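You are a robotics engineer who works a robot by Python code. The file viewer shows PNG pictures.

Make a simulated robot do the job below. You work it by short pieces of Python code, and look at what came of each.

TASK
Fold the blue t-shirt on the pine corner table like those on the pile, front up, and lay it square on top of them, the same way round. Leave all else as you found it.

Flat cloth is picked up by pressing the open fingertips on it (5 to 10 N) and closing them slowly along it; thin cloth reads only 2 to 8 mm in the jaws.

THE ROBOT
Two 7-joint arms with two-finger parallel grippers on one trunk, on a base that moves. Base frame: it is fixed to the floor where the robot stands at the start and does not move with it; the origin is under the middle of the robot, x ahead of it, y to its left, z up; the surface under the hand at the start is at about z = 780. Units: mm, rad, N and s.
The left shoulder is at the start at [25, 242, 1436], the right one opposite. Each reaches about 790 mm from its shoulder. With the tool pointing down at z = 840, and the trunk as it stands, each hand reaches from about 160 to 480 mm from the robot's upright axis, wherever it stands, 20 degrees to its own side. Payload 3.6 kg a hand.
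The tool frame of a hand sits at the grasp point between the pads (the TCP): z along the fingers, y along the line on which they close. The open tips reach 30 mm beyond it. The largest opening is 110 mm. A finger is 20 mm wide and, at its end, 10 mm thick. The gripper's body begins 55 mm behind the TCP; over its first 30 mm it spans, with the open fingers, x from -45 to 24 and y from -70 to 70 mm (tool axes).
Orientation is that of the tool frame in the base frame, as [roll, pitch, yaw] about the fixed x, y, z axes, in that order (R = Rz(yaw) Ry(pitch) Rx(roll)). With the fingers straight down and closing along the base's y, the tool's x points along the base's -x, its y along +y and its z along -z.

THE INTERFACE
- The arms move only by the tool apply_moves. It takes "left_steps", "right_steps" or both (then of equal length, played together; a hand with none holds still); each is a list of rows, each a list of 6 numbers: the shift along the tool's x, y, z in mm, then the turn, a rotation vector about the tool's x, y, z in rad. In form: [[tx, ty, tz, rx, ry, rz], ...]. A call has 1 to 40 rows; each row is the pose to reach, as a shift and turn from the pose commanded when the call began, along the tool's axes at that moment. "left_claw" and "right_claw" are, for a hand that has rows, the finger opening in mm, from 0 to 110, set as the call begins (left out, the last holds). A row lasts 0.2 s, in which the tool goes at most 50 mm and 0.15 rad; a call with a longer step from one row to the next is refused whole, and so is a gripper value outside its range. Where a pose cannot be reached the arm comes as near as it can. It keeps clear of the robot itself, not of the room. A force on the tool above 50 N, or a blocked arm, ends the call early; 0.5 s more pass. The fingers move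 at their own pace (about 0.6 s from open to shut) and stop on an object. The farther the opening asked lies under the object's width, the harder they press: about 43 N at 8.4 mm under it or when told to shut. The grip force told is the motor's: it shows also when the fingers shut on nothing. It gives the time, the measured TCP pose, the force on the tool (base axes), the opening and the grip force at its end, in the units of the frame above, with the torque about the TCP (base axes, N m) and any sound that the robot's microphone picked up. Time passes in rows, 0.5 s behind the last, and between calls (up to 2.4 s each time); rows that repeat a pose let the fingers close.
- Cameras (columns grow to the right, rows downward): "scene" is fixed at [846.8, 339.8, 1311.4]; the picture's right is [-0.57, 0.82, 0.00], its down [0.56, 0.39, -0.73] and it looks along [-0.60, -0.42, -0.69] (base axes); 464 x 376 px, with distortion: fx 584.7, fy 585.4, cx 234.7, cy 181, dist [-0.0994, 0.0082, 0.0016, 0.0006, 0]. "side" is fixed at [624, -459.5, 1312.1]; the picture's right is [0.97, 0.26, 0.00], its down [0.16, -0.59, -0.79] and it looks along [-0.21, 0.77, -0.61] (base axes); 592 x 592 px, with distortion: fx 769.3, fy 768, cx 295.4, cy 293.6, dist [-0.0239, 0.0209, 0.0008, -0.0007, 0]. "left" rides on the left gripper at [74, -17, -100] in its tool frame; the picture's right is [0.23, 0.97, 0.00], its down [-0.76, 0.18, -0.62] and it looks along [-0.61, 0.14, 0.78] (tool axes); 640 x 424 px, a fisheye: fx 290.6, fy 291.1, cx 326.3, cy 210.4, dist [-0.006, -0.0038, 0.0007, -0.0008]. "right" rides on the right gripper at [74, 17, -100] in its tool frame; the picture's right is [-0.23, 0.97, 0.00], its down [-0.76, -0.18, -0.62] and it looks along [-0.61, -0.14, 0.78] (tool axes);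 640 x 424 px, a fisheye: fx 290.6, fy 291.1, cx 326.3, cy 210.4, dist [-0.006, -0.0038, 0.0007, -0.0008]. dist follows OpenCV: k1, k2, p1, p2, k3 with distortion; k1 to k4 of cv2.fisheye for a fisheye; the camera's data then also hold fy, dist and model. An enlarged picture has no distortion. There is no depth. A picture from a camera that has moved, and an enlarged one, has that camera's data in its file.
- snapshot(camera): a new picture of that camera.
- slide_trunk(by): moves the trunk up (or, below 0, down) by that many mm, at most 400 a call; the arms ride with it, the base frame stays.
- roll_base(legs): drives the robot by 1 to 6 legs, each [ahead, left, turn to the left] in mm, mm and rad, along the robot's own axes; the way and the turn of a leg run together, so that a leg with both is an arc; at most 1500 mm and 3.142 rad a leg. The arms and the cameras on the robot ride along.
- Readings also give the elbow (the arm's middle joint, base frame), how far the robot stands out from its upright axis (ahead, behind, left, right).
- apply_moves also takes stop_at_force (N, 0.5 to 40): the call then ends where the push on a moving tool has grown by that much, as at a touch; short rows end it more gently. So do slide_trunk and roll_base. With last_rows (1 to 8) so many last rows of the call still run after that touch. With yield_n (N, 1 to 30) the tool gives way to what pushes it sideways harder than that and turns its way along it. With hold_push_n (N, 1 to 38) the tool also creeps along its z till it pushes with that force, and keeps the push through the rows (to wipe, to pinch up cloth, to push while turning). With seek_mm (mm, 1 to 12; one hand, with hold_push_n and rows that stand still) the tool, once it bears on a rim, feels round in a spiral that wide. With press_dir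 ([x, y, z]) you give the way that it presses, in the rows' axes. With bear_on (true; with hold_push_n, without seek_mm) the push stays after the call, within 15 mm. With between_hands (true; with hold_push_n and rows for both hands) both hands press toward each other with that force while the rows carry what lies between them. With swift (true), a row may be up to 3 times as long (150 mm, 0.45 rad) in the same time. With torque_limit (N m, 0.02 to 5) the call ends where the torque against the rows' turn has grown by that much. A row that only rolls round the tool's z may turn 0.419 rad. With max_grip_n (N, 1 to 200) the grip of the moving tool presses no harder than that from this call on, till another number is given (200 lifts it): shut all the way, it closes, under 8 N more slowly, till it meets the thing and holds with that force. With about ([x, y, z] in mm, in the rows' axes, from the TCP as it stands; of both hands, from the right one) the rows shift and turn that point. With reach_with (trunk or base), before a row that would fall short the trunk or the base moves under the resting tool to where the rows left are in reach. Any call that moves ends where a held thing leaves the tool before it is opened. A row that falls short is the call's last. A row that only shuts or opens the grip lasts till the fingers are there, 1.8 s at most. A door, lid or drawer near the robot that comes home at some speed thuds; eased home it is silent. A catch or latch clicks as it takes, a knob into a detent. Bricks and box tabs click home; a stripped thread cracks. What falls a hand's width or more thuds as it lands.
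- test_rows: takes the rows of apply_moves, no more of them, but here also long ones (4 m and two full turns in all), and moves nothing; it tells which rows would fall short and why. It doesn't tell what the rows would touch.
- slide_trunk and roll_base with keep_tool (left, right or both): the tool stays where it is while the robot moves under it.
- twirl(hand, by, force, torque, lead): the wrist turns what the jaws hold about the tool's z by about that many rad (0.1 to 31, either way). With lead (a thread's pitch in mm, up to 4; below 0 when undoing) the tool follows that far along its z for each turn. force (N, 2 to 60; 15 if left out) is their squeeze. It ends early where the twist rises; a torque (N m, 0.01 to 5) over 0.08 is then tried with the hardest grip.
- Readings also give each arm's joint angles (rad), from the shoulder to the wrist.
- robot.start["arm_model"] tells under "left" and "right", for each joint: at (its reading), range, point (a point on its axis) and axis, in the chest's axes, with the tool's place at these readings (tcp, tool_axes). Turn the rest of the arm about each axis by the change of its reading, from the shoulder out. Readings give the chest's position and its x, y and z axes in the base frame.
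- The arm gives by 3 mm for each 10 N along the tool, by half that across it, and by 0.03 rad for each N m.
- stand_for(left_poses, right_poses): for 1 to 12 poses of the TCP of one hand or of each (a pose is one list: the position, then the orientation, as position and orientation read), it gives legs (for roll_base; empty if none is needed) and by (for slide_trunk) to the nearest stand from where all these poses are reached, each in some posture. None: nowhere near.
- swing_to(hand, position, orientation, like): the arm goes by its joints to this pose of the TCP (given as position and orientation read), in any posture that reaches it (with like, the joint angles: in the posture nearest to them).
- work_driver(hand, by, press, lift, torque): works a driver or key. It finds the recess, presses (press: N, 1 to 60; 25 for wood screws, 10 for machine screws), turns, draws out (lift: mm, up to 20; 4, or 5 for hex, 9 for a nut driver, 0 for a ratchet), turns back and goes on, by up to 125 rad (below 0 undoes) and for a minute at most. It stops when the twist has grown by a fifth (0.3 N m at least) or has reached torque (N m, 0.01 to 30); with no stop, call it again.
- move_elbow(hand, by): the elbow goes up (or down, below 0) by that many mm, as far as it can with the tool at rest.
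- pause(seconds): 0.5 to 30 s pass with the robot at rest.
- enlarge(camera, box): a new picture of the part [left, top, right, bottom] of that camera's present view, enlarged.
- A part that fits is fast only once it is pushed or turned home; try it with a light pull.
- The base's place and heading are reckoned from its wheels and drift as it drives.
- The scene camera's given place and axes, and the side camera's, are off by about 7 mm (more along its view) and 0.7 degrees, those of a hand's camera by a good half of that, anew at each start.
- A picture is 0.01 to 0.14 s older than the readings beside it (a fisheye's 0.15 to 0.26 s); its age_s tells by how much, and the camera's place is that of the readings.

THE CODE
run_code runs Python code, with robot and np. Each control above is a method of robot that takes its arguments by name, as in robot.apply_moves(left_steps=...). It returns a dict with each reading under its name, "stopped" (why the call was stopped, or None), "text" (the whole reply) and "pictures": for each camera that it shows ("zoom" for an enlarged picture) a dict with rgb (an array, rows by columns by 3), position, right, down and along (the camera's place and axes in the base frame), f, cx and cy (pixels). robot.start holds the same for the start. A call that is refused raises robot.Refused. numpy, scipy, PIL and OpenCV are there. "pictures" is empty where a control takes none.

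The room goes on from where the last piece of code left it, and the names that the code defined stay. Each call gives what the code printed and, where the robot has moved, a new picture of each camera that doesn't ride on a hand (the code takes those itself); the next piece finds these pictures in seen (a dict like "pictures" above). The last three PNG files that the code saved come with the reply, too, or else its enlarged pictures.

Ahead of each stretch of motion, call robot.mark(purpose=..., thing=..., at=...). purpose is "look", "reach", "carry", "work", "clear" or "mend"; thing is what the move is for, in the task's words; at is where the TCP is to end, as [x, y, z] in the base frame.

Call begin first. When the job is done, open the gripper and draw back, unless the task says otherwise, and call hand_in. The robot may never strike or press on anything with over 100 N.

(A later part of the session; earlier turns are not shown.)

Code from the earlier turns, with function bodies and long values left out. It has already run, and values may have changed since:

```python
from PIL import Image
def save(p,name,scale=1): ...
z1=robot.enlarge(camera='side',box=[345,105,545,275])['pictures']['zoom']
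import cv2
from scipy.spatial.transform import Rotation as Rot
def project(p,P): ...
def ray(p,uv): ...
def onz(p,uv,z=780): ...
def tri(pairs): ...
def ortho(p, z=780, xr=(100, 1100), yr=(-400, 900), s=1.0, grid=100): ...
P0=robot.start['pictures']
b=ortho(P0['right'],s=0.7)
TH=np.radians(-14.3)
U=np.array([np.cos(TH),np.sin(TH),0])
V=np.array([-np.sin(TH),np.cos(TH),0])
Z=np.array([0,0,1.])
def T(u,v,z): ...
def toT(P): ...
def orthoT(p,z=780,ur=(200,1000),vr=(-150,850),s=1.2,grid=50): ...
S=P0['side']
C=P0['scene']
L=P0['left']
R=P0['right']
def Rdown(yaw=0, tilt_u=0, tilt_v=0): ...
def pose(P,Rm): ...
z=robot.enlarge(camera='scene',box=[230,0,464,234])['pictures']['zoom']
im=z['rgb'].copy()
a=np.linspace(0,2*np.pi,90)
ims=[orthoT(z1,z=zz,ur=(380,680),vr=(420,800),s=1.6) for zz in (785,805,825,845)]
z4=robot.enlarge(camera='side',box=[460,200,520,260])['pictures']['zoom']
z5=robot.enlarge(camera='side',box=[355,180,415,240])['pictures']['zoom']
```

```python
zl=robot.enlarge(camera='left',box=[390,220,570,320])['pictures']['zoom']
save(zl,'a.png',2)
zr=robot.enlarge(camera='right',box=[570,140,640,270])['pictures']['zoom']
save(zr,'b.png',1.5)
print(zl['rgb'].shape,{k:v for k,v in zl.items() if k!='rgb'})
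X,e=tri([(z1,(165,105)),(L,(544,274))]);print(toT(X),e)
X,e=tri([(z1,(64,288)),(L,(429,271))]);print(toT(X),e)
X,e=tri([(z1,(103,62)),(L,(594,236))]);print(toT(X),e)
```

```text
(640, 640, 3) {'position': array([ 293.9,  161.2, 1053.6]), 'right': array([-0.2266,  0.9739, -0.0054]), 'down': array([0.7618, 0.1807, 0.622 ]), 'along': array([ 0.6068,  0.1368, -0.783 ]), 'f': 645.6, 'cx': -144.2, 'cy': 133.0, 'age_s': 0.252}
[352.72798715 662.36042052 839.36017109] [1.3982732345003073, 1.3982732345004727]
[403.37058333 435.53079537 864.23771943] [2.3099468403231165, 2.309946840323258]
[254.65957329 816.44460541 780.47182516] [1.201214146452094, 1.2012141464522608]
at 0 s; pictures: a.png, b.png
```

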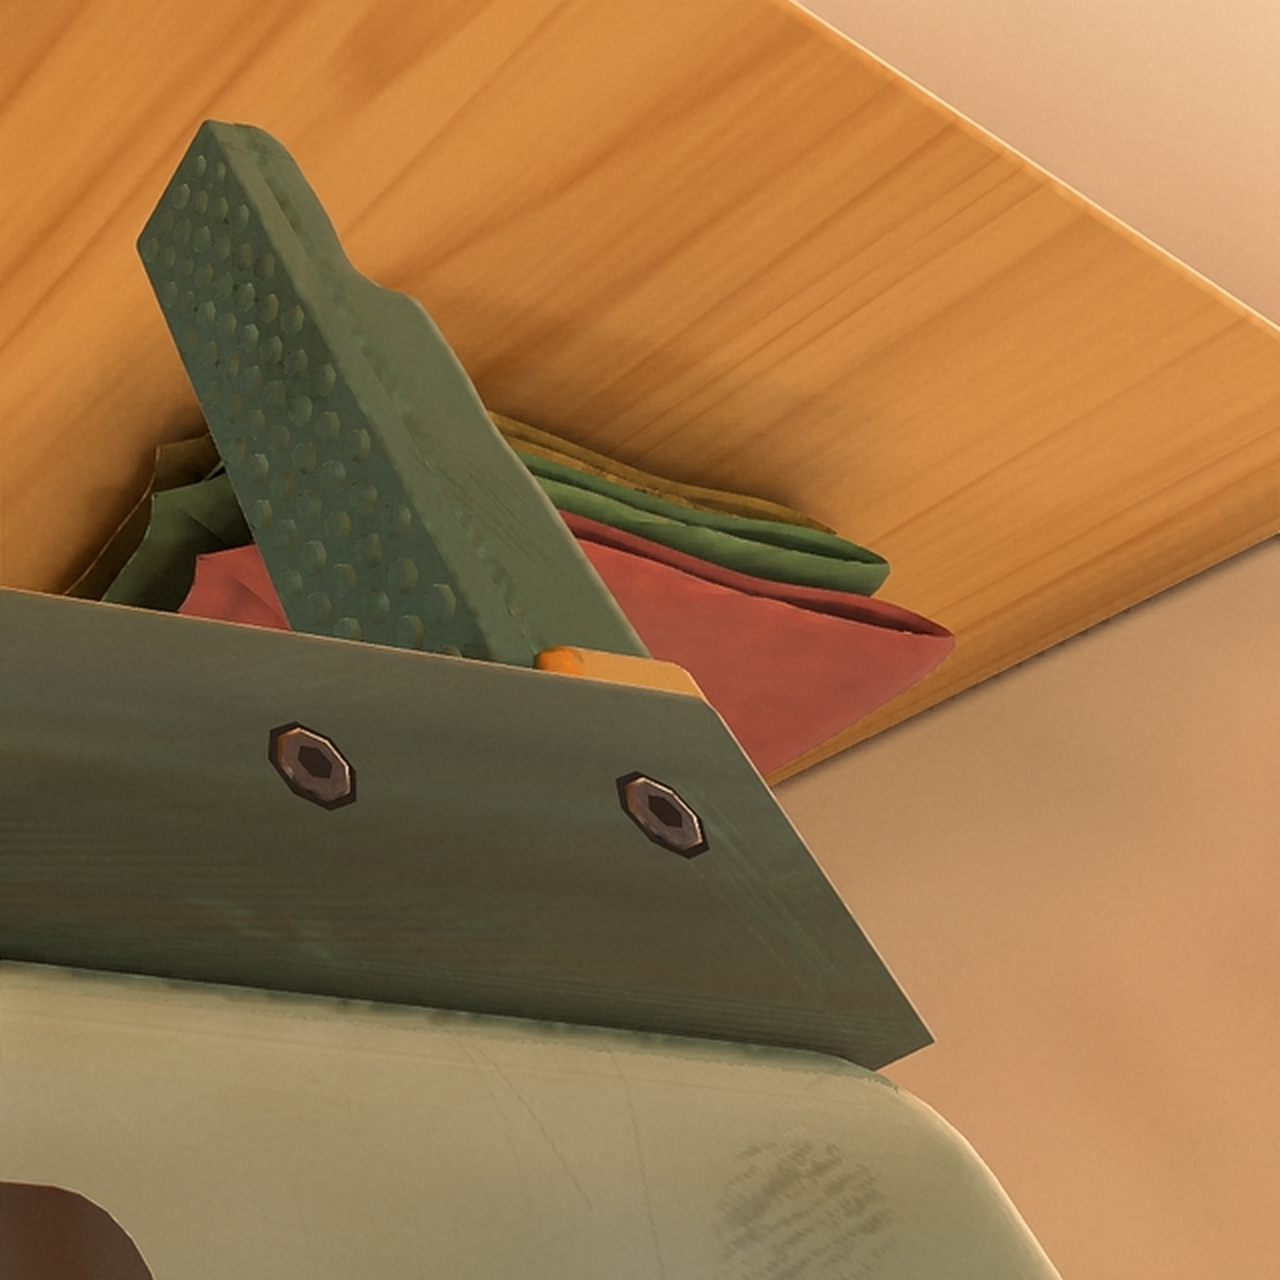

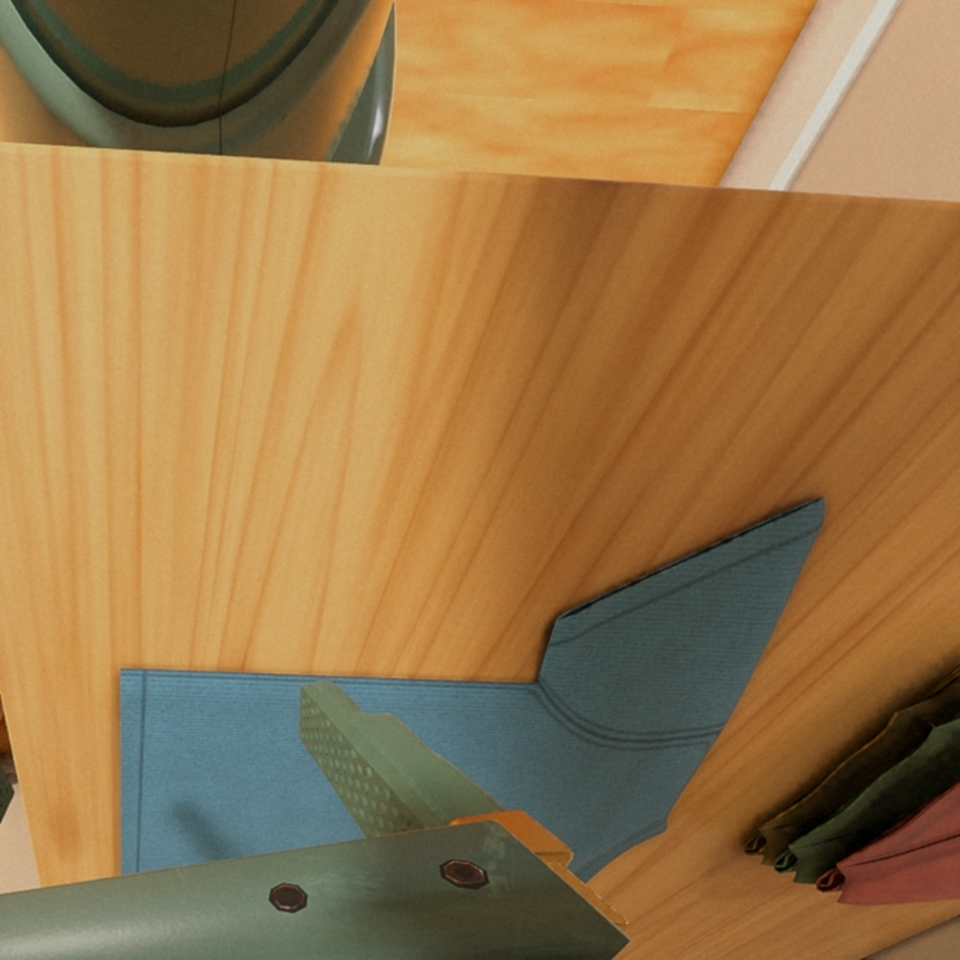

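```python
for n,a,b in [('red neck',(139,346),(99,277.5)),('red foldcorner',(165,105),(477,320)),('green neck',(133,398),(76.5,246)),('yel neck',(135,428),(78.5,223))]:
    X,e=tri([(z1,a),(zl,b)]);print(n,np.round(toT(X),1),np.round(e,1))
for zz in (835,840,845):
    pts={n:toT(onz(z1,uv,zz)) for n,uv in dict(fn=(165,105),ff=(523,160),sf=(490,363),sn=(64,288),nn=(139,346),nf=(377,390)).items()}
    print(zz,{k:np.round(v[:2]).tolist() for k,v in pts.items()})
    print('  w fold',np.linalg.norm(pts['fn']-pts['ff']),'w sh',np.linalg.norm(pts['sn']-pts['sf']),'neck',np.linalg.norm(pts['nn']-pts['nf']),'len',np.linalg.norm((pts['fn']+pts['ff'])/2-(pts['nn']+pts['nf'])/2))
    d=(pts['fn']+pts['ff'])/2-(pts['sn']+pts['sf'])/2;print('  ang',np.degrees(np.arctan2(-d[0],d[1])))
AM=robot.start['arm_model']
def fk(h,q,full=False):
    m=AM[h];Rm=np.eye(3);t=np.zeros(3);pts=[];axs=[]
    for i in range(7):
        p=np.array(m['point'][i]);a=np.array(m['axis'][i]);a=a/np.linalg.norm(a)
        pts.append(Rm@p+t);axs.append(Rm@a)
        Ri=Rot.from_rotvec(a*(q[i]-m['at'][i])).as_matrix()
        t=Rm@(p-Ri@p)+t;Rm=Rm@Ri
    P=Rm@np.array(m['tcp'])+t;Rt=Rm@np.array(m['tool_axes']).T
    return (P,Rt,np.array(pts),np.array(axs)) if full else (P,Rt)
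def ik(h,P,Rt,q0,it=60):
    q=np.array(q0,float);rg=np.array(AM[h]['range'])
    for _ in range(it):
        p,Rc,pts,axs=fk(h,q,True)
        e=np.r_[(P-p)/300,Rot.from_matrix(Rt@Rc.T).as_rotvec()]
        if np.linalg.norm(e)<1e-4:break
        J=np.vstack([np.cross(axs,p-pts).T/300,axs.T])
        free=np.ones(7)
        for _ in range(3):
            Jf=J*free
            dq=Jf.T@np.linalg.solve(Jf@Jf.T+1e-3*np.eye(6),e)
            hit=((q+dq<rg[:,0]+.03)&(dq<0))|((q+dq>rg[:,1]-.03)&(dq>0))
            if not hit.any():break
            free[hit]=0
        q=np.clip(q+dq*min(1,0.3/np.abs(dq).max()),rg[:,0]+.03,rg[:,1]-.03)
    return q,np.linalg.norm(e[:3])*300,np.linalg.norm(e[3:])
for h in ('left','right'):
    p,Rt,pts,axs=fk(h,robot.start[h+'_joint angles'],True);print(p,np.round(Rt,2))
    q=np.zeros(7);p,Rt,pts,axs=fk(h,q,True);print(np.round(pts),np.round(axs,2),p,np.round(Rt,2))
```

```text
red neck [427.1 465.5 832.8] [1.4 1.4]
red foldcorner [353.6 660.7 841.9] [0.2 0.2]
green neck [429.1 459.1 811.9] [1.5 1.5]
yel neck [428.2 466.5 792.3] [1.2 1.2]
835 {'fn': [348.0, 674.0], 'ff': [517.0, 701.0], 'sf': [557.0, 517.0], 'sn': [382.0, 488.0], 'nn': [429.0, 459.0], 'nf': [524.0, 475.0]}
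  w fold 170.9487835078439 w sh 177.7308852020584 neck 96.7805823330193 len 225.1636222154942
  ang 11.21950307992109
840 {'fn': [352.0, 664.0], 'ff': [519.0, 691.0], 'sf': [559.0, 508.0], 'sn': [385.0, 479.0], 'nn': [432.0, 452.0], 'nf': [526.0, 467.0]}
  w fold 169.1572431231463 w sh 175.86826850532753 neck 95.76632345298364 len 222.80391123021326
  ang 11.219503079921056
845 {'fn': [356.0, 654.0], 'ff': [521.0, 681.0], 'sf': [561.0, 500.0], 'sn': [389.0, 471.0], 'nn': [435.0, 444.0], 'nf': [528.0, 459.0]}
  w fold 167.36570273844873 w sh 174.0056518085967 neck 94.75206457294769 len 220.44420024493255
  ang 11.219503079921074
[ 368.64819088  178.79305273 -477.1718349 ] [[-1.   -0.    0.02]
 [-0.    1.   -0.  ]
 [-0.02 -0.   -1.  ]]
[[  20.  174.    0.]
 [  20.  242.    0.]
 [  20.  242.  -93.]
 [  49.  242. -312.]
 [  20.  242. -404.]
 [  20.  242. -600.]
 [  20.  242. -655.]] [[ 0.   -1.    0.  ]
 [ 1.    0.    0.  ]
 [-0.   -0.    1.  ]
 [ 0.   -1.    0.  ]
 [-0.    0.    1.  ]
 [-0.   -0.87  0.5 ]
 [-0.    0.    1.  ]] [  19.67898744  241.74470986 -789.84442177] [[-1. -0.  0.]
 [-0.  1. -0.]
 [-0. -0. -1.]]
[ 400.47312488 -107.76345444 -499.83436418] [[-1.   -0.01  0.02]
 [-0.01  1.   -0.  ]
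 [-0.02 -0.   -1.  ]]
[[  20. -174.    0.]
 [  20. -242.    0.]
 [  19. -242.  -93.]
 [  49. -242. -312.]
 [  20. -242. -404.]
 [  20. -242. -600.]
 [  20. -242. -655.]] [[ 0.   -1.    0.  ]
 [-1.    0.   -0.  ]
 [ 0.    0.   -1.  ]
 [-0.   -1.   -0.  ]
 [ 0.    0.   -1.  ]
 [-0.   -0.87 -0.5 ]
 [ 0.    0.   -1.  ]] [  19.79942752 -241.56329051 -789.75809914] [[-1.  0.  0.]
 [ 0.  1.  0.]
 [-0.  0. -1.]]
at 0 s; pictures: none, as the robot has not moved
```

```python
from scipy.spatial.transform import Slerp
from scipy.interpolate import CubicSpline, PchipInterpolator
ST=dict(robot.start)
def cur(h):
    return np.array(ST[h+'_position'],float),Rot.from_euler('xyz',ST[h+'_orientation']).as_matrix()
def upd(r):
    for k,v in r.items():
        if k!='pictures': ST[k]=v
    return r
def rows_of(h,poses):
    P0_,R0_=cur(h);out=[]
    for P,Rm in poses:
        out.append([float(x) for x in np.r_[R0_.T@(P-P0_),Rot.from_matrix(R0_.T@Rm).as_rotvec()]])
    return out
def ease(n,e=0.25):
    # trapezoid speed profile, n samples in (0,1]
    t=np.linspace(0,1,401);v=np.minimum(1,np.minimum(t/e,(1-t)/e))+0.15
    s=np.r_[0,np.cumsum((v[1:]+v[:-1])/2)];s/=s[-1]
    return np.interp(np.arange(1,n+1)/n,t,s)
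def path(h,way,n,knots=None,e=0.25):
    # way: list of (P,R) after the present pose; smooth curve through them
    W=[cur(h)]+list(way);Ps=np.array([w[0] for w in W])
    if knots is None:
        d=np.linalg.norm(np.diff(Ps,axis=0),axis=1)+1e-3;knots=np.r_[0,np.cumsum(d)]/d.sum()
    f=PchipInterpolator(knots,Ps);sl=Slerp(knots,Rot.from_matrix(np.array([w[1] for w in W])))
    s=np.clip(ease(n,e),0,1)
    return [(f(x),sl(x).as_matrix()) for x in s]
def stepmax(h,poses):
    W=[cur(h)]+list(poses)
    return max(np.linalg.norm(b[0]-a[0]) for a,b in zip(W,W[1:])),max(Rot.from_matrix(a[1].T@b[1]).magnitude() for a,b in zip(W,W[1:]))
def show(r):
    print('t',r.get('time_s'),'stopped',r['stopped'])
    for h in ('left','right'):
        P,Rm=cur(h)
        print(h,'uvz',np.round(toT(P),1),'z-axis',np.round(toT(Rm[:,2]),2),'y',np.round(toT(Rm[:,1]),2),'F',ST[h+'_contact_force'],'w',ST[h+'_gripper_width'],'grip',ST[h+'_finger_force'],'elbow',np.round(toT(ST[h+'_elbow'])),'q',ST[h+'_joint angles'])
    print('base',ST['robot x, y, heading'],'chest',ST['chest position'],'out',ST['stands out'])
    extra=[l for l in r['text'].split('\n') if not any(l.startswith(k) for k in ('left_','right_','time_s','trunk travel','robot x','stands out','chest'))]
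    if extra: print(extra)
def go(left=None,right=None,test=False,**kw):
    a={}
    if left is not None: a['left_steps']=rows_of('left',left)
    if right is not None: a['right_steps']=rows_of('right',right)
    if test:
        r=robot.test_rows(**a);print(r['text']);return r
    r=upd(robot.apply_moves(**a,**kw));show(r);return r
H=np.pi/2
for yl,yr in [(-H,H),(H,-H)]:
    lp=[(T(362,308,850),Rdown(yl)),(T(362,308,810),Rdown(yl)),(T(175,308,850),Rdown(yl)),(T(300,308,925),Rdown(yl)),(T(420,308,825),Rdown(yl,-0.3))]
    rp=[(T(446,-5,850),Rdown(yr)),(T(446,-5,810),Rdown(yr)),(T(260,-5,830),Rdown(yr)),(T(300,-5,845),Rdown(yr)),(T(335,-5,825),Rdown(yr,-0.3))]
    go(lp,rp,test=True)
```

```text
left hand would fall short: row 5 (row 5: the arm is stretched; short by 52.0 mm and 0.105 rad; the last pose is in reach with the trunk moved by -200.0 mm; with reach_with the robot looks for a place from which the rows are in reach)
right hand would fall short: row 1, 2, 3, 5 (row 1: joint 3, 7 at its end (1 is at the shoulder); short by 36.0 mm and 0.541 rad; another posture of the arm reaches the last pose; with reach_with the robot looks for a place from which the rows are in reach)
left hand would fall short: row 5 (row 5: the arm is stretched; short by 51.0 mm and 0.105 rad; the last pose is in reach with the trunk moved by -200.0 mm; with reach_with the robot looks for a place from which the rows are in reach)
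right hand would fall short: row 2 (row 2: the arm is stretched; short by 7.0 mm and 0.0 rad; another posture of the arm reaches the last pose; with reach_with the robot looks for a place from which the rows are in reach)
at 0 s; pictures: scene, side
```

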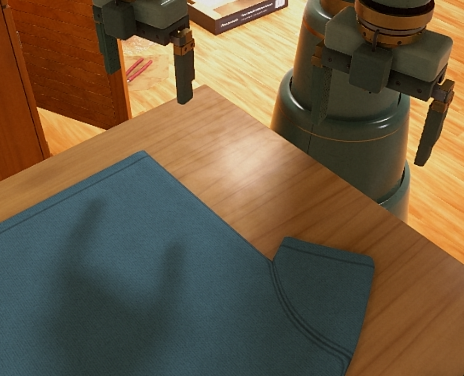

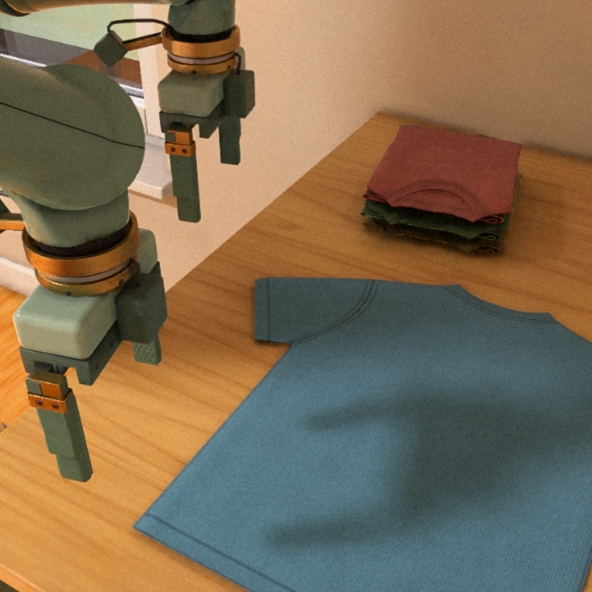

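```python
def chest(bu,bv,head,dz):
    Rb=Rot.from_rotvec(Z*head).as_matrix()
    Rc=np.array(robot.start['chest axes']).T
    return T(bu,bv,0)+Rb@np.array([6.7,-0.7,1435.9+dz]),Rb@Rc
def simpath(h,q,poses,ch,prev=None,verbose=True):
    c,Rc=ch;out=[]
    if prev is None:
        p,Rt=fk(h,q);prev=(c+Rc@p,Rc@Rt)
    for P,Rm in poses:
        sl=Slerp([0,1],Rot.from_matrix(np.array([prev[1],Rm])))
        for s in np.linspace(0,1,9)[1:]:
            q,ep,er=ik(h,Rc.T@(prev[0]+(P-prev[0])*s-c),Rc.T@sl(s).as_matrix(),q,20)
        prev=(P,Rm)
        pts=fk(h,q,True)[2]
        if verbose: print(' ',h,np.round(toT(P)),'err',round(ep,1),round(er,2),'q',np.round(q,2),'elbow',np.round(toT(c+Rc@pts[3])))
    return q
for dz in (-90,-170):
    print(dz)
    for yl in (-H,H):
        lp=[(T(362,308,850),Rdown(yl)),(T(362,308,810),Rdown(yl)),(T(175,308,850),Rdown(yl)),(T(300,308,925),Rdown(yl)),(T(420,308,825),Rdown(yl,-0.3))]
        simpath('left',ST['left_joint angles'],lp,chest(0,0,0,dz))
    yr=-H
    rp=[(T(446,-5,850),Rdown(yr)),(T(446,-5,810),Rdown(yr)),(T(260,-5,830),Rdown(yr)),(T(300,-5,845),Rdown(yr)),(T(335,-5,825),Rdown(yr,-0.3))]
    simpath('right',ST['right_joint angles'],rp,chest(0,0,0,dz))
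```

```text
-90
  left [362. 308. 850.] err 0.0 0.0 q [ 0.4   0.31 -0.57  1.35  1.05 -1.87 -0.78] elbow [  78.  352. 1076.]
  left [362. 308. 810.] err 0.0 0.0 q [ 0.42  0.28 -0.61  1.19  0.96 -1.68 -0.89] elbow [  85.  343. 1075.]
  left [175. 308. 850.] err 0.0 0.0 q [-0.15  0.64 -0.51  1.99  1.02 -1.81 -0.61] elbow [ -94.  406. 1087.]
  left [300. 308. 925.] err 0.0 0.0 q [ 0.27  0.48 -0.53  1.83  1.35 -2.24 -0.42] elbow [  25.  391. 1078.]
  left [420. 308. 825.] err 10.6 0.02 q [ 0.89 -0.01 -0.69  0.3   1.06 -1.67 -1.09] elbow [ 216.  283. 1162.]
  left [362. 308. 850.] err 0.0 0.0 q [ 0.31 -0.24  0.22  1.35  0.34 -1.94  1.8 ] elbow [  94.  202. 1062.]
  left [362. 308. 810.] err 0.0 0.0 q [ 0.31 -0.18  0.17  1.19  0.32 -1.76  1.77] elbow [  93.  220. 1060.]
  left [175. 308. 850.] err 0.0 0.0 q [-0.26 -0.29  0.27  1.99  0.47 -2.01  1.63] elbow [ -66.  148. 1048.]
  left [300. 308. 925.] err 0.0 0.0 q [ 0.16 -0.37  0.27  1.83  0.47 -2.36  1.84] elbow [  61.  155. 1059.]
  left [420. 308. 825.] err 10.7 0.02 q [ 0.85 -0.11  0.09  0.3   0.31 -1.7   1.94] elbow [ 216.  271. 1160.]
  right [446.  -5. 850.] err 0.0 0.0 q [ 1.    0.34 -1.67  1.24 -2.41  1.33 -0.67] elbow [ 347. -242. 1175.]
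  right [446.  -5. 810.] err 0.0 0.0 q [ 0.92  0.27 -1.66  1.06 -2.4   1.24 -0.72] elbow [ 333. -222. 1154.]
  right [260.  -5. 830.] err 0.0 0.0 q [ 0.83  0.39 -1.84  1.74 -2.83  1.47 -0.14] elbow [ 314. -265. 1135.]
  right [300.  -5. 845.] err 0.0 0.0 q [ 0.89  0.41 -1.8   1.71 -2.73  1.45 -0.23] elbow [ 327. -269. 1151.]
  right [335.  -5. 825.] err 0.0 0.0 q [ 0.89  0.35 -1.68  1.33 -2.26  1.4  -0.69] elbow [ 328. -249. 1148.]
-170
  left [362. 308. 850.] err 0.0 0.0 q [ 0.39  0.28 -0.42  1.6   1.25 -2.3  -0.55] elbow [ 79. 347. 994.]
  left [362. 308. 810.] err 0.0 0.0 q [ 0.38  0.28 -0.46  1.48  1.12 -2.09 -0.69] elbow [ 75. 345. 991.]
  left [175. 308. 850.] err 0.0 0.0 q [-0.19  0.56 -0.3   2.24  1.29 -2.28 -0.42] elbow [-100.  387.  997.]
  left [300. 308. 925.] err 0.0 0.0 q [ 0.38  0.54 -0.51  2.    1.8  -2.64 -0.01] elbow [  48.  413. 1018.]
  left [420. 308. 825.] err 0.0 0.0 q [ 0.79  0.09 -0.54  0.79  1.24 -2.22 -0.73] elbow [ 192.  312. 1061.]
  left [362. 308. 850.] err 0.0 0.0 q [ 0.35 -0.35  0.28  1.6   0.41 -2.29  1.88] elbow [109. 175. 995.]
  left [362. 308. 810.] err 0.0 0.0 q [ 0.31 -0.27  0.22  1.48  0.41 -2.13  1.86] elbow [ 97. 193. 985.]
  left [175. 308. 850.] err 0.0 0.0 q [-0.2  -0.36  0.28  2.24  0.65 -2.45  1.8 ] elbow [-43. 131. 972.]
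  left [300. 308. 925.] err 14.8 0.04 q [ 0.22 -0.37  0.22  1.99  0.74 -2.76  2.14] elbow [ 77. 158. 985.]
  left [420. 308. 825.] err 0.0 0.0 q [ 0.74 -0.11 -0.    0.79  0.69 -2.28  2.22] elbow [ 194.  262. 1052.]
  right [446.  -5. 850.] err 0.0 0.0 q [ 1.15  0.44 -1.67  1.49 -2.4   1.5  -0.62] elbow [ 369. -266. 1138.]
  right [446.  -5. 810.] err 0.0 0.0 q [ 1.07  0.4  -1.68  1.38 -2.41  1.42 -0.64] elbow [ 359. -255. 1116.]
  right [260.  -5. 830.] err 0.0 0.0 q [ 0.99  0.43 -1.83  1.99 -2.78  1.64 -0.11] elbow [ 345. -271. 1095.]
  right [300.  -5. 845.] err 0.0 0.0 q [ 1.05  0.47 -1.78  1.95 -2.68  1.62 -0.21] elbow [ 354. -279. 1112.]
  right [335.  -5. 825.] err 0.0 0.0 q [ 1.02  0.45 -1.67  1.61 -2.26  1.55 -0.6 ] elbow [ 351. -274. 1106.]
at 0 s; pictures: none, as the robot has not moved
```

```python
for n,p,uv in [('cab near',R,(121,38)),('cab far',R,(154,181)),('cab2',R,(141,50)),('bucket',R,(205,110)),('scene cab a',C,(128,120)),('scene cab b',C,(105,129)),('scene cab c',C,(36,108)),('scene cab d',C,(50,156)),('box',C,(215,35))]:
    print(n,np.round(toT(onz(p,uv,0))))
# window sill: intersect with wall plane v=825
for uv in [(168,165),(168,195),(135,185),(140,130)]:
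    d=ray(S,uv);t=(825-S['position']@V)/(d@V);print(np.round(toT(S['position']+t*d)))
a=robot.enlarge(camera='right',box=[0,0,260,424])['pictures']['zoom'];save(a,'a.png',1.5)
a=robot.enlarge(camera='side',box=[0,0,260,260])['pictures']['zoom'];save(a,'b.png',1.2)
```

```text
cab near [ 325. -816.    0.]
cab far [1009. -816.    0.]
cab2 [ 397. -722.    0.]
bucket [ 680. -472.    0.]
scene cab a [  -88. -1026.     0.]
scene cab b [    6. -1036.     0.]
scene cab c [  139. -1326.     0.]
scene cab d [  231. -1033.     0.]
box [ -730. -1303.     0.]
[-214.  825.  555.]
[-223.  825.  481.]
[-313.  825.  481.]
[-277.  825.  620.]
at 0 s; pictures: a.png, b.png
```

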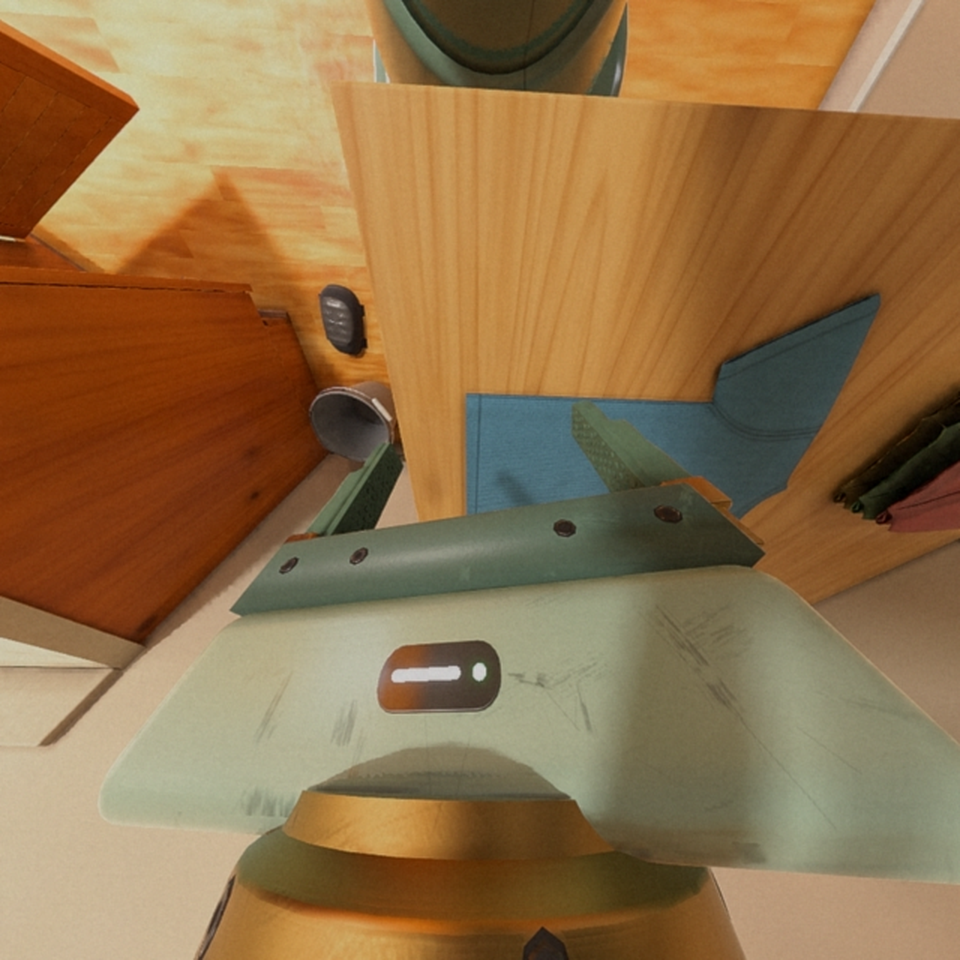

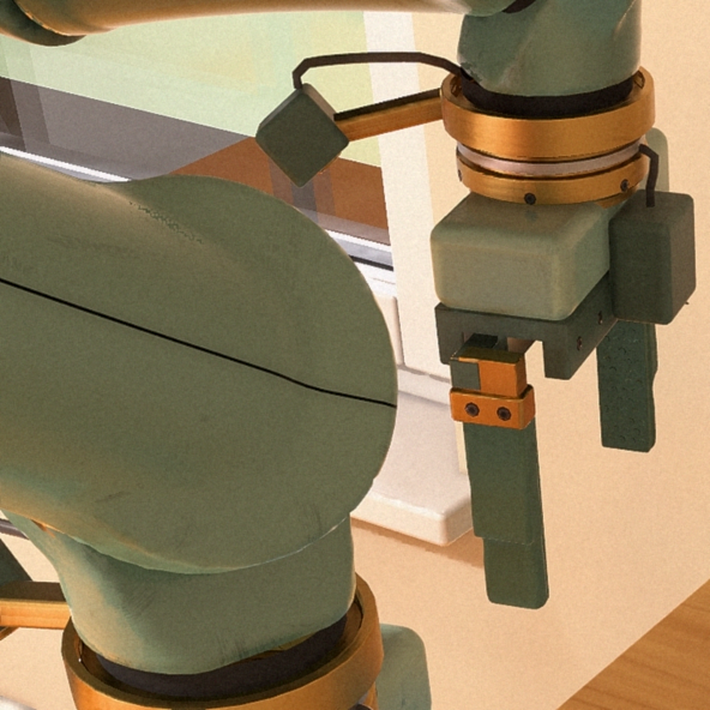

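```python
def mark(p,thing,P): robot.mark(purpose=p,thing=thing,at=[float(round(x,1)) for x in P])
mark('reach','blue t-shirt, near sleeve and hem corner',T(362,308,812))
r=upd(robot.slide_trunk(by=-150,keep_tool='both'));show(r)
RN=Rdown(-H)
lp=path('left',[(T(362,306,845),RN)],16,e=0.15);rp=path('right',[(T(447,-3,845),RN)],16,e=0.15)
print(stepmax('left',lp),stepmax('right',rp))
t=go(lp,rp,test=True)
if 'fall short' not in t['text'] or 'no row' in t['text'].lower():
    r=go(lp,rp,left_claw=38,right_claw=38)
    pl=robot.snapshot(camera='left')['pictures']['left'];pr=robot.snapshot(camera='right')['pictures']['right']
    save(pl,'a.png',2);save(pr,'b.png',2)
```

```text
t 1.0 stopped None
left uvz [312.3 263.1 953.6] z-axis [ 0.   -0.01 -1.  ] y [-0.25  0.97 -0.01] F [-0.2, 0.2, -0.1] w 110.0 grip 0.0 elbow [  26.  224. 1112.] q [0.101, -0.093, -0.108, 1.689, 0.717, -2.231, 0.895]
right uvz [414.1  -6.2 929.9] z-axis [ 0. -0. -1.] y [-0.25  0.97 -0.  ] F [0.6, -0.1, -0.1] w 110.0 grip 0.0 elbow [ 372. -235. 1292.] q [1.201, 0.335, -2.025, 1.407, -2.218, 1.134, -2.19]
base [-0.9, 0.6, -0.002] chest [7.1, -0.1, 1418.9] out [460.0, 280.0, 300.0, 400.0]
['left hand out of reach, approached as far as the arm can: row 1']
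(np.float64(9.121649548456158), 0.13088273165088726) (np.float64(6.549326065620167), 0.1313134616669686)
every row is in reach
t 4.8 stopped None
left uvz [362.8 306.2 844.5] z-axis [-0.01 -0.   -1.  ] y [ 1.    0.   -0.01] F [-0.1, 0.1, 0.0] w 37.6 grip 0.0 elbow [  99.  333. 1150.] q [0.456, 0.237, -0.658, 0.988, 0.901, -1.491, -0.988]
right uvz [446.8  -2.7 844.9] z-axis [-0. -0. -1.] y [ 1.  0. -0.] F [0.4, -0.3, 0.2] w 38.0 grip 0.0 elbow [ 317. -192. 1211.] q [0.873, 0.166, -1.676, 0.826, -2.32, 1.126, -0.789]
base [-0.9, 0.6, -0.002] chest [7.2, -0.2, 1418.9] out [490.0, 280.0, 370.0, 330.0]
["left joints allow a turn about the tool's z of: [2.094, -3.665]", "right joints allow a turn about the tool's z of: [4.014, -2.269]"]
at 5 s; pictures: scene, side, a.png, b.png
```

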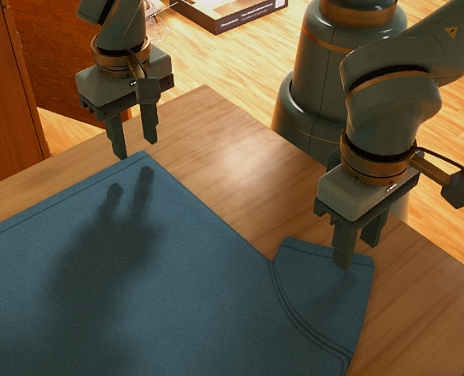

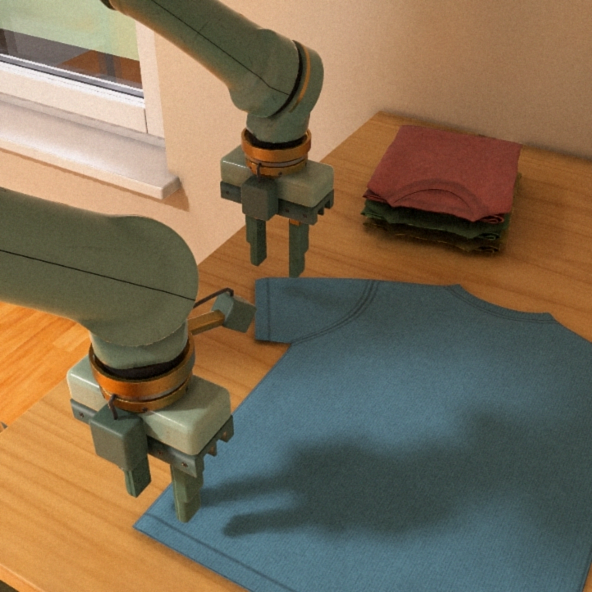

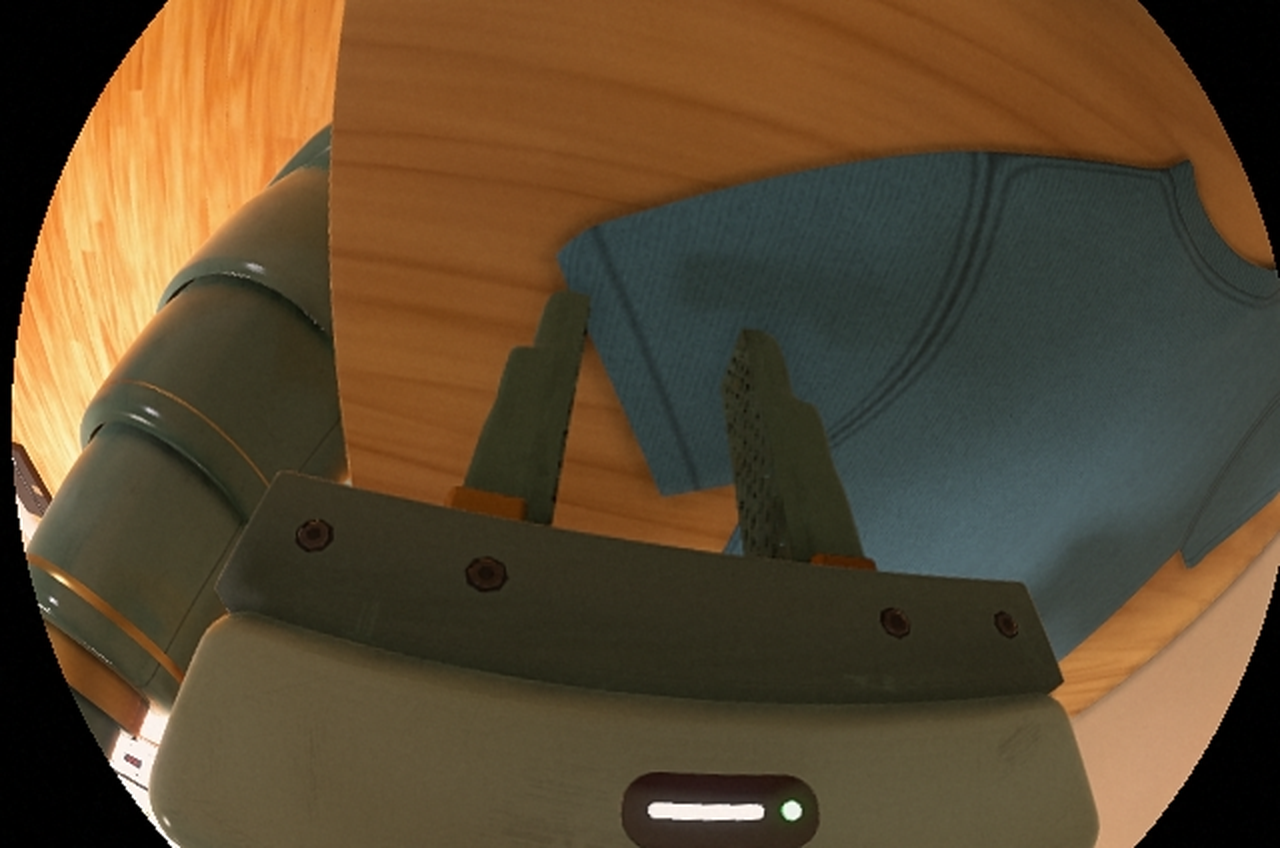

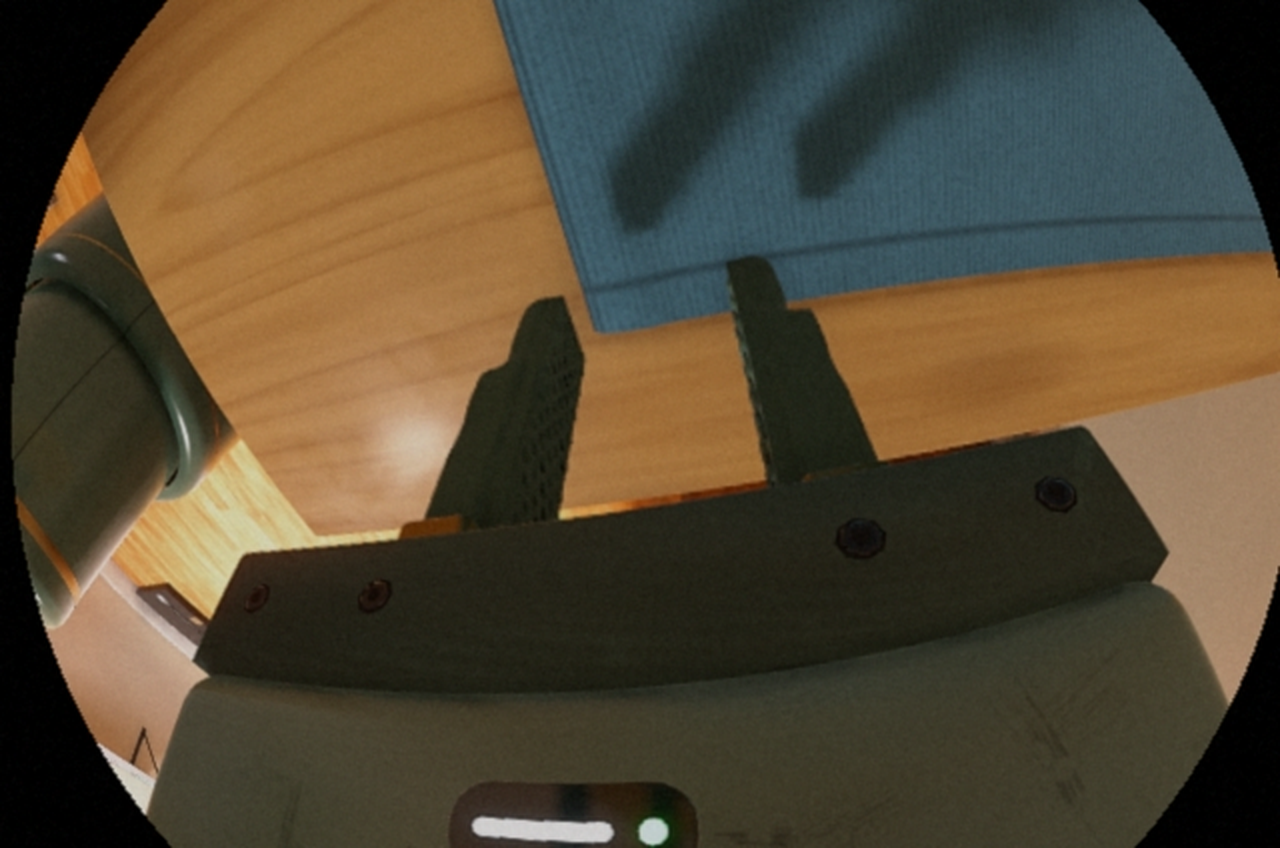

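```python
def foot(im,ur,vr,s,P,Rm,w,col=(255,0,255)):
    for sg in (-1,1):
        pts=[]
        for a,b in [(-10,0),(10,0),(10,10),(-10,10)]:
            q=toT(P+Rm@np.array([a,sg*(w/2+b),30]));pts.append([(vr[1]-q[1])*s,(ur[1]-q[0])*s])
        cv2.polylines(im,[np.round(pts).astype(np.int32)],True,col,1)
    return im
ur=(280,680);vr=(180,460);s=2
a=foot(orthoT(pl,783,ur,vr,s),ur,vr,s,*cur('left'),38)
vr=(-110,170)
b=foot(orthoT(pr,783,ur,vr,s),ur,vr,s,*cur('right'),38)
Image.fromarray(np.hstack([a,b])).save('a.png')
Image.fromarray(orthoT(pl,783,(200,1000),(-150,850),1.0)).save('b.png')
```

```text
at 5 s; pictures: a.png, b.png
```

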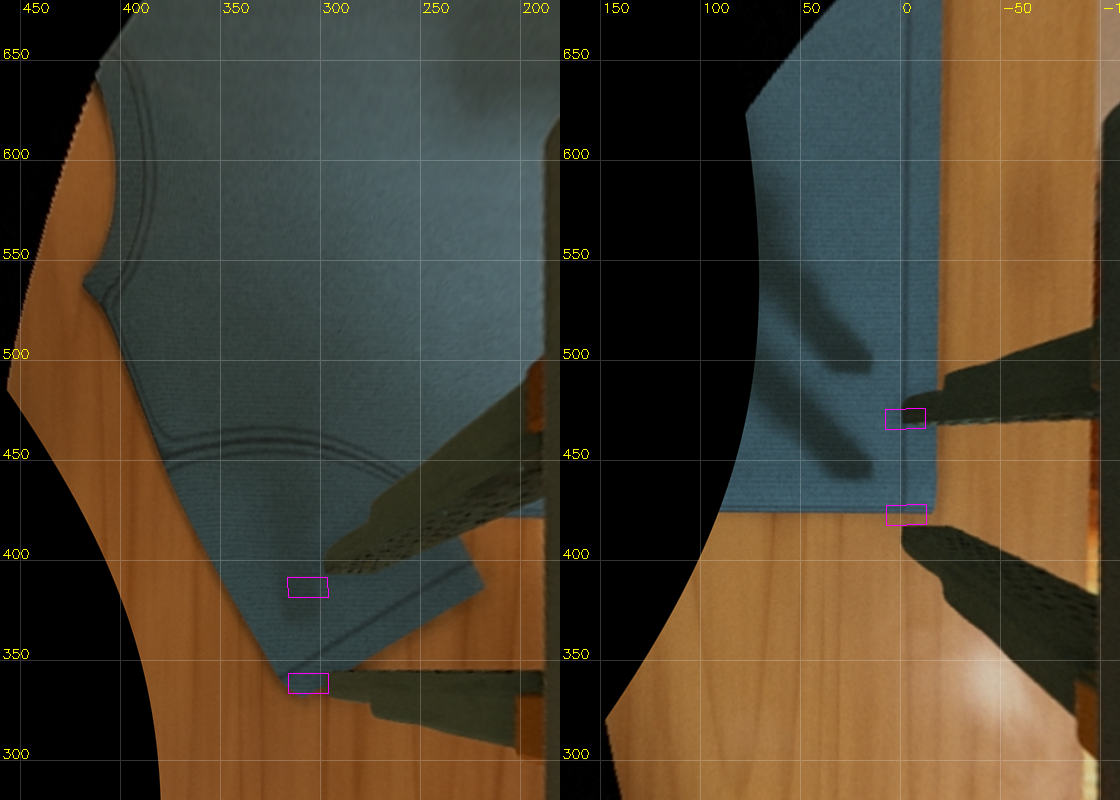

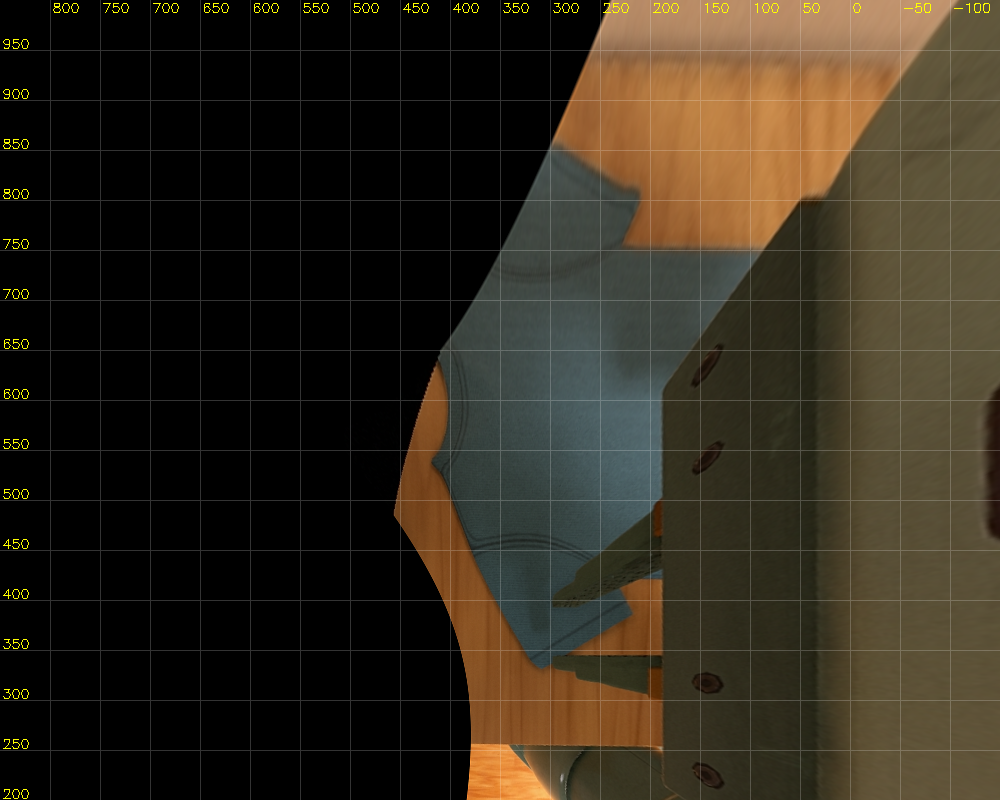

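```python
r=upd(robot.slide_trunk(by=-110,keep_tool='both'));show(r)
r=go(path('left',[(T(365,306,820),RN)],3),path('right',[(T(451,1,820),RN)],3))
zero=lambda n:[[0,0,0,0,0,0]]*n
r=upd(robot.apply_moves(left_steps=zero(6),right_steps=zero(6),hold_push_n=7));show(r)
def hands(n1='a.png',n2='b.png',sc=2):
    global pl,pr
    pl=robot.snapshot(camera='left')['pictures']['left'];pr=robot.snapshot(camera='right')['pictures']['right']
    Image.fromarray(np.hstack([pl['rgb'],pr['rgb']])).save(n1)
def handzoom(name='b.png',box=[240,80,430,270]):
    a=robot.enlarge(camera='left',box=box)['pictures']['zoom'];b=robot.enlarge(camera='right',box=box)['pictures']['zoom']
    Image.fromarray(np.hstack([a['rgb'],b['rgb']])).save(name)
hands();handzoom()
```

```text
t 7.1 stopped None
left uvz [362.6 306.3 845. ] z-axis [-0. -0. -1.] y [ 1.  0. -0.] F [0.1, 0.2, -0.2] w 37.6 grip 0.0 elbow [  79.  366. 1035.] q [0.41, 0.354, -0.553, 1.539, 1.161, -2.042, -0.628]
right uvz [447.3  -3.5 845. ] z-axis [ 0. -0. -1.] y [1. 0. 0.] F [0.5, -0.1, 0.1] w 38.0 grip 0.1 elbow [ 371. -256. 1153.] q [1.098, 0.412, -1.682, 1.424, -2.447, 1.424, -0.602]
base [-0.9, 0.6, -0.002] chest [22.7, 0.0, 1307.9] out [490.0, 280.0, 410.0, 410.0]
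t 8.1 stopped None
left uvz [364.8 306.4 819.2] z-axis [-0. -0. -1.] y [ 1.  0. -0.] F [0.0, 0.2, 0.3] w 37.6 grip 0.0 elbow [  81.  361. 1034.] q [0.414, 0.339, -0.579, 1.445, 1.087, -1.922, -0.709]
right uvz [450.5   1.8 820.8] z-axis [-0.    0.01 -1.  ] y [ 1. -0. -0.] F [0.3, 0.0, 0.0] w 38.0 grip 0.0 elbow [ 364. -245. 1139.] q [1.051, 0.368, -1.672, 1.318, -2.435, 1.36, -0.623]
base [-0.9, 0.6, -0.002] chest [22.5, 0.1, 1307.9] out [500.0, 280.0, 410.0, 400.0]
["left joints allow a turn about the tool's z of: [2.443, -2.793]", "right joints allow a turn about the tool's z of: [3.84, -2.618]"]
t 9.4 stopped None
left uvz [364.7 305.6 811.4] z-axis [-0. -0. -1.] y [ 1.  0. -0.] F [-1.7, 0.8, 8.6] w 37.6 grip 0.0 elbow [  83.  360. 1034.] q [0.417, 0.332, -0.588, 1.41, 1.066, -1.881, -0.733]
right uvz [450.4   1.6 815.9] z-axis [ 0.    0.01 -1.  ] y [ 1. -0.  0.] F [-0.5, -0.7, 6.3] w 38.0 grip 0.0 elbow [ 362. -243. 1136.] q [1.04, 0.361, -1.672, 1.3, -2.438, 1.346, -0.621]
base [-0.9, 0.6, -0.002] chest [21.3, -0.0, 1308.1] out [490.0, 280.0, 400.0, 390.0]
["left joints allow a turn about the tool's z of: [2.443, -2.793]", "right joints allow a turn about the tool's z of: [3.84, -2.618]"]
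at 9 s; pictures: scene, side, a.png, b.png
```

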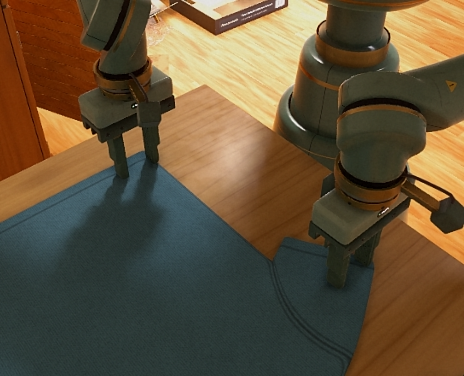

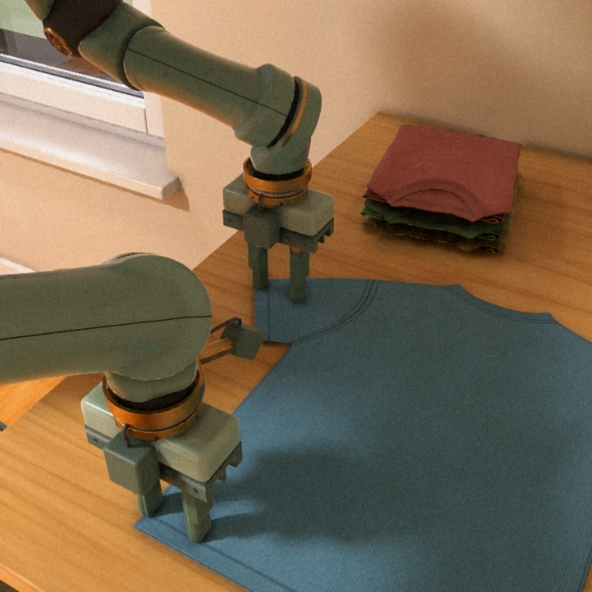

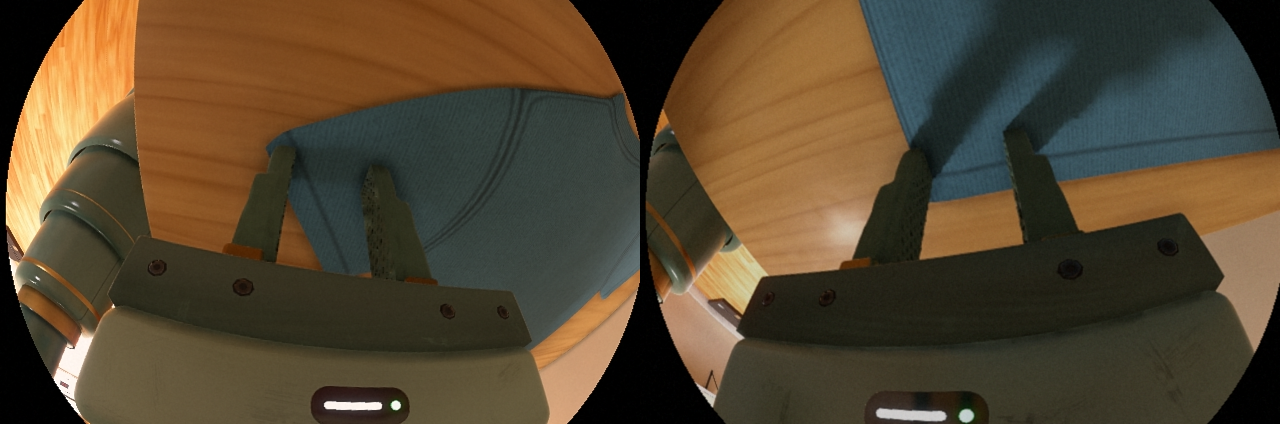

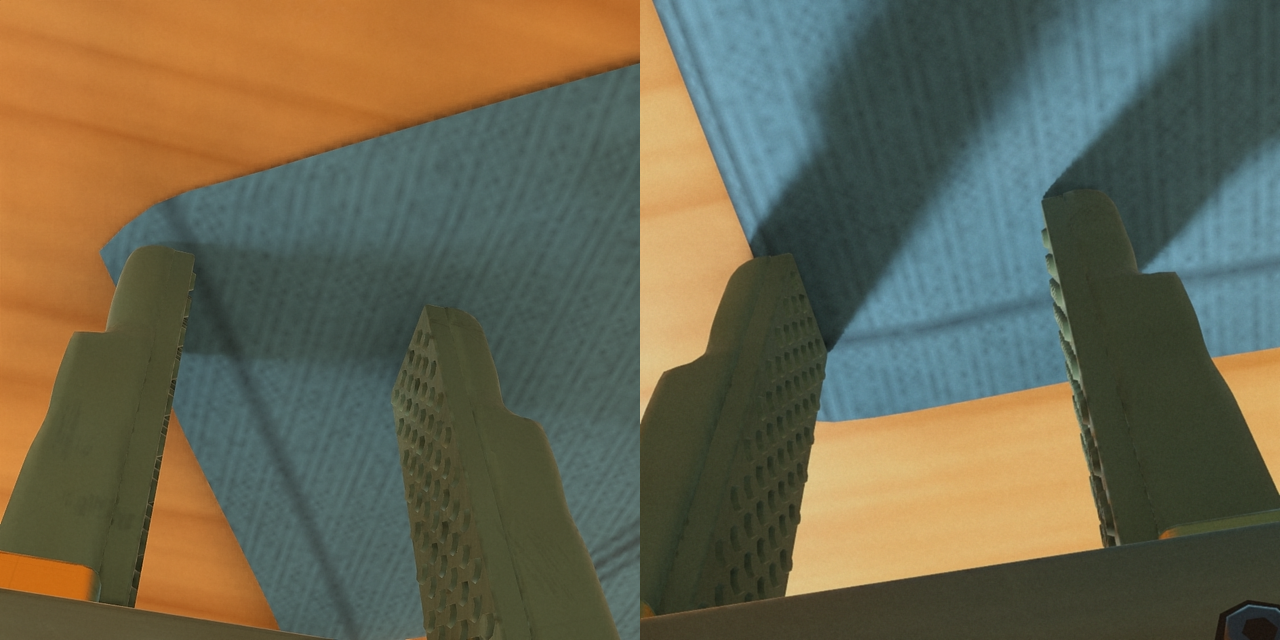

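```python
r=upd(robot.apply_moves(left_steps=zero(8),right_steps=zero(8),hold_push_n=7,left_claw=0,right_claw=0,max_grip_n=7.5));show(r)
hands();handzoom()
```

```text
t 13.6 stopped None
left uvz [365.2 305.8 811.6] z-axis [ 0.   -0.01 -1.  ] y [ 1. -0.  0.] F [-0.1, -0.3, 5.1] w 4.8 grip 4.7 elbow [  82.  361. 1034.] q [0.415, 0.335, -0.586, 1.414, 1.068, -1.874, -0.738]
right uvz [450.8   1.9 815.9] z-axis [ 0.  0. -1.] y [ 1.   -0.01  0.  ] F [0.4, 0.0, 8.8] w 4.8 grip 8.0 elbow [ 363. -242. 1137.] q [1.044, 0.358, -1.676, 1.295, -2.436, 1.349, -0.623]
base [-0.9, 0.6, -0.002] chest [21.6, -0.1, 1308.0] out [500.0, 280.0, 410.0, 390.0]
["left joints allow a turn about the tool's z of: [2.443, -2.793]", "right joints allow a turn about the tool's z of: [3.84, -2.618]"]
at 14 s; pictures: scene, side, a.png, b.png
```

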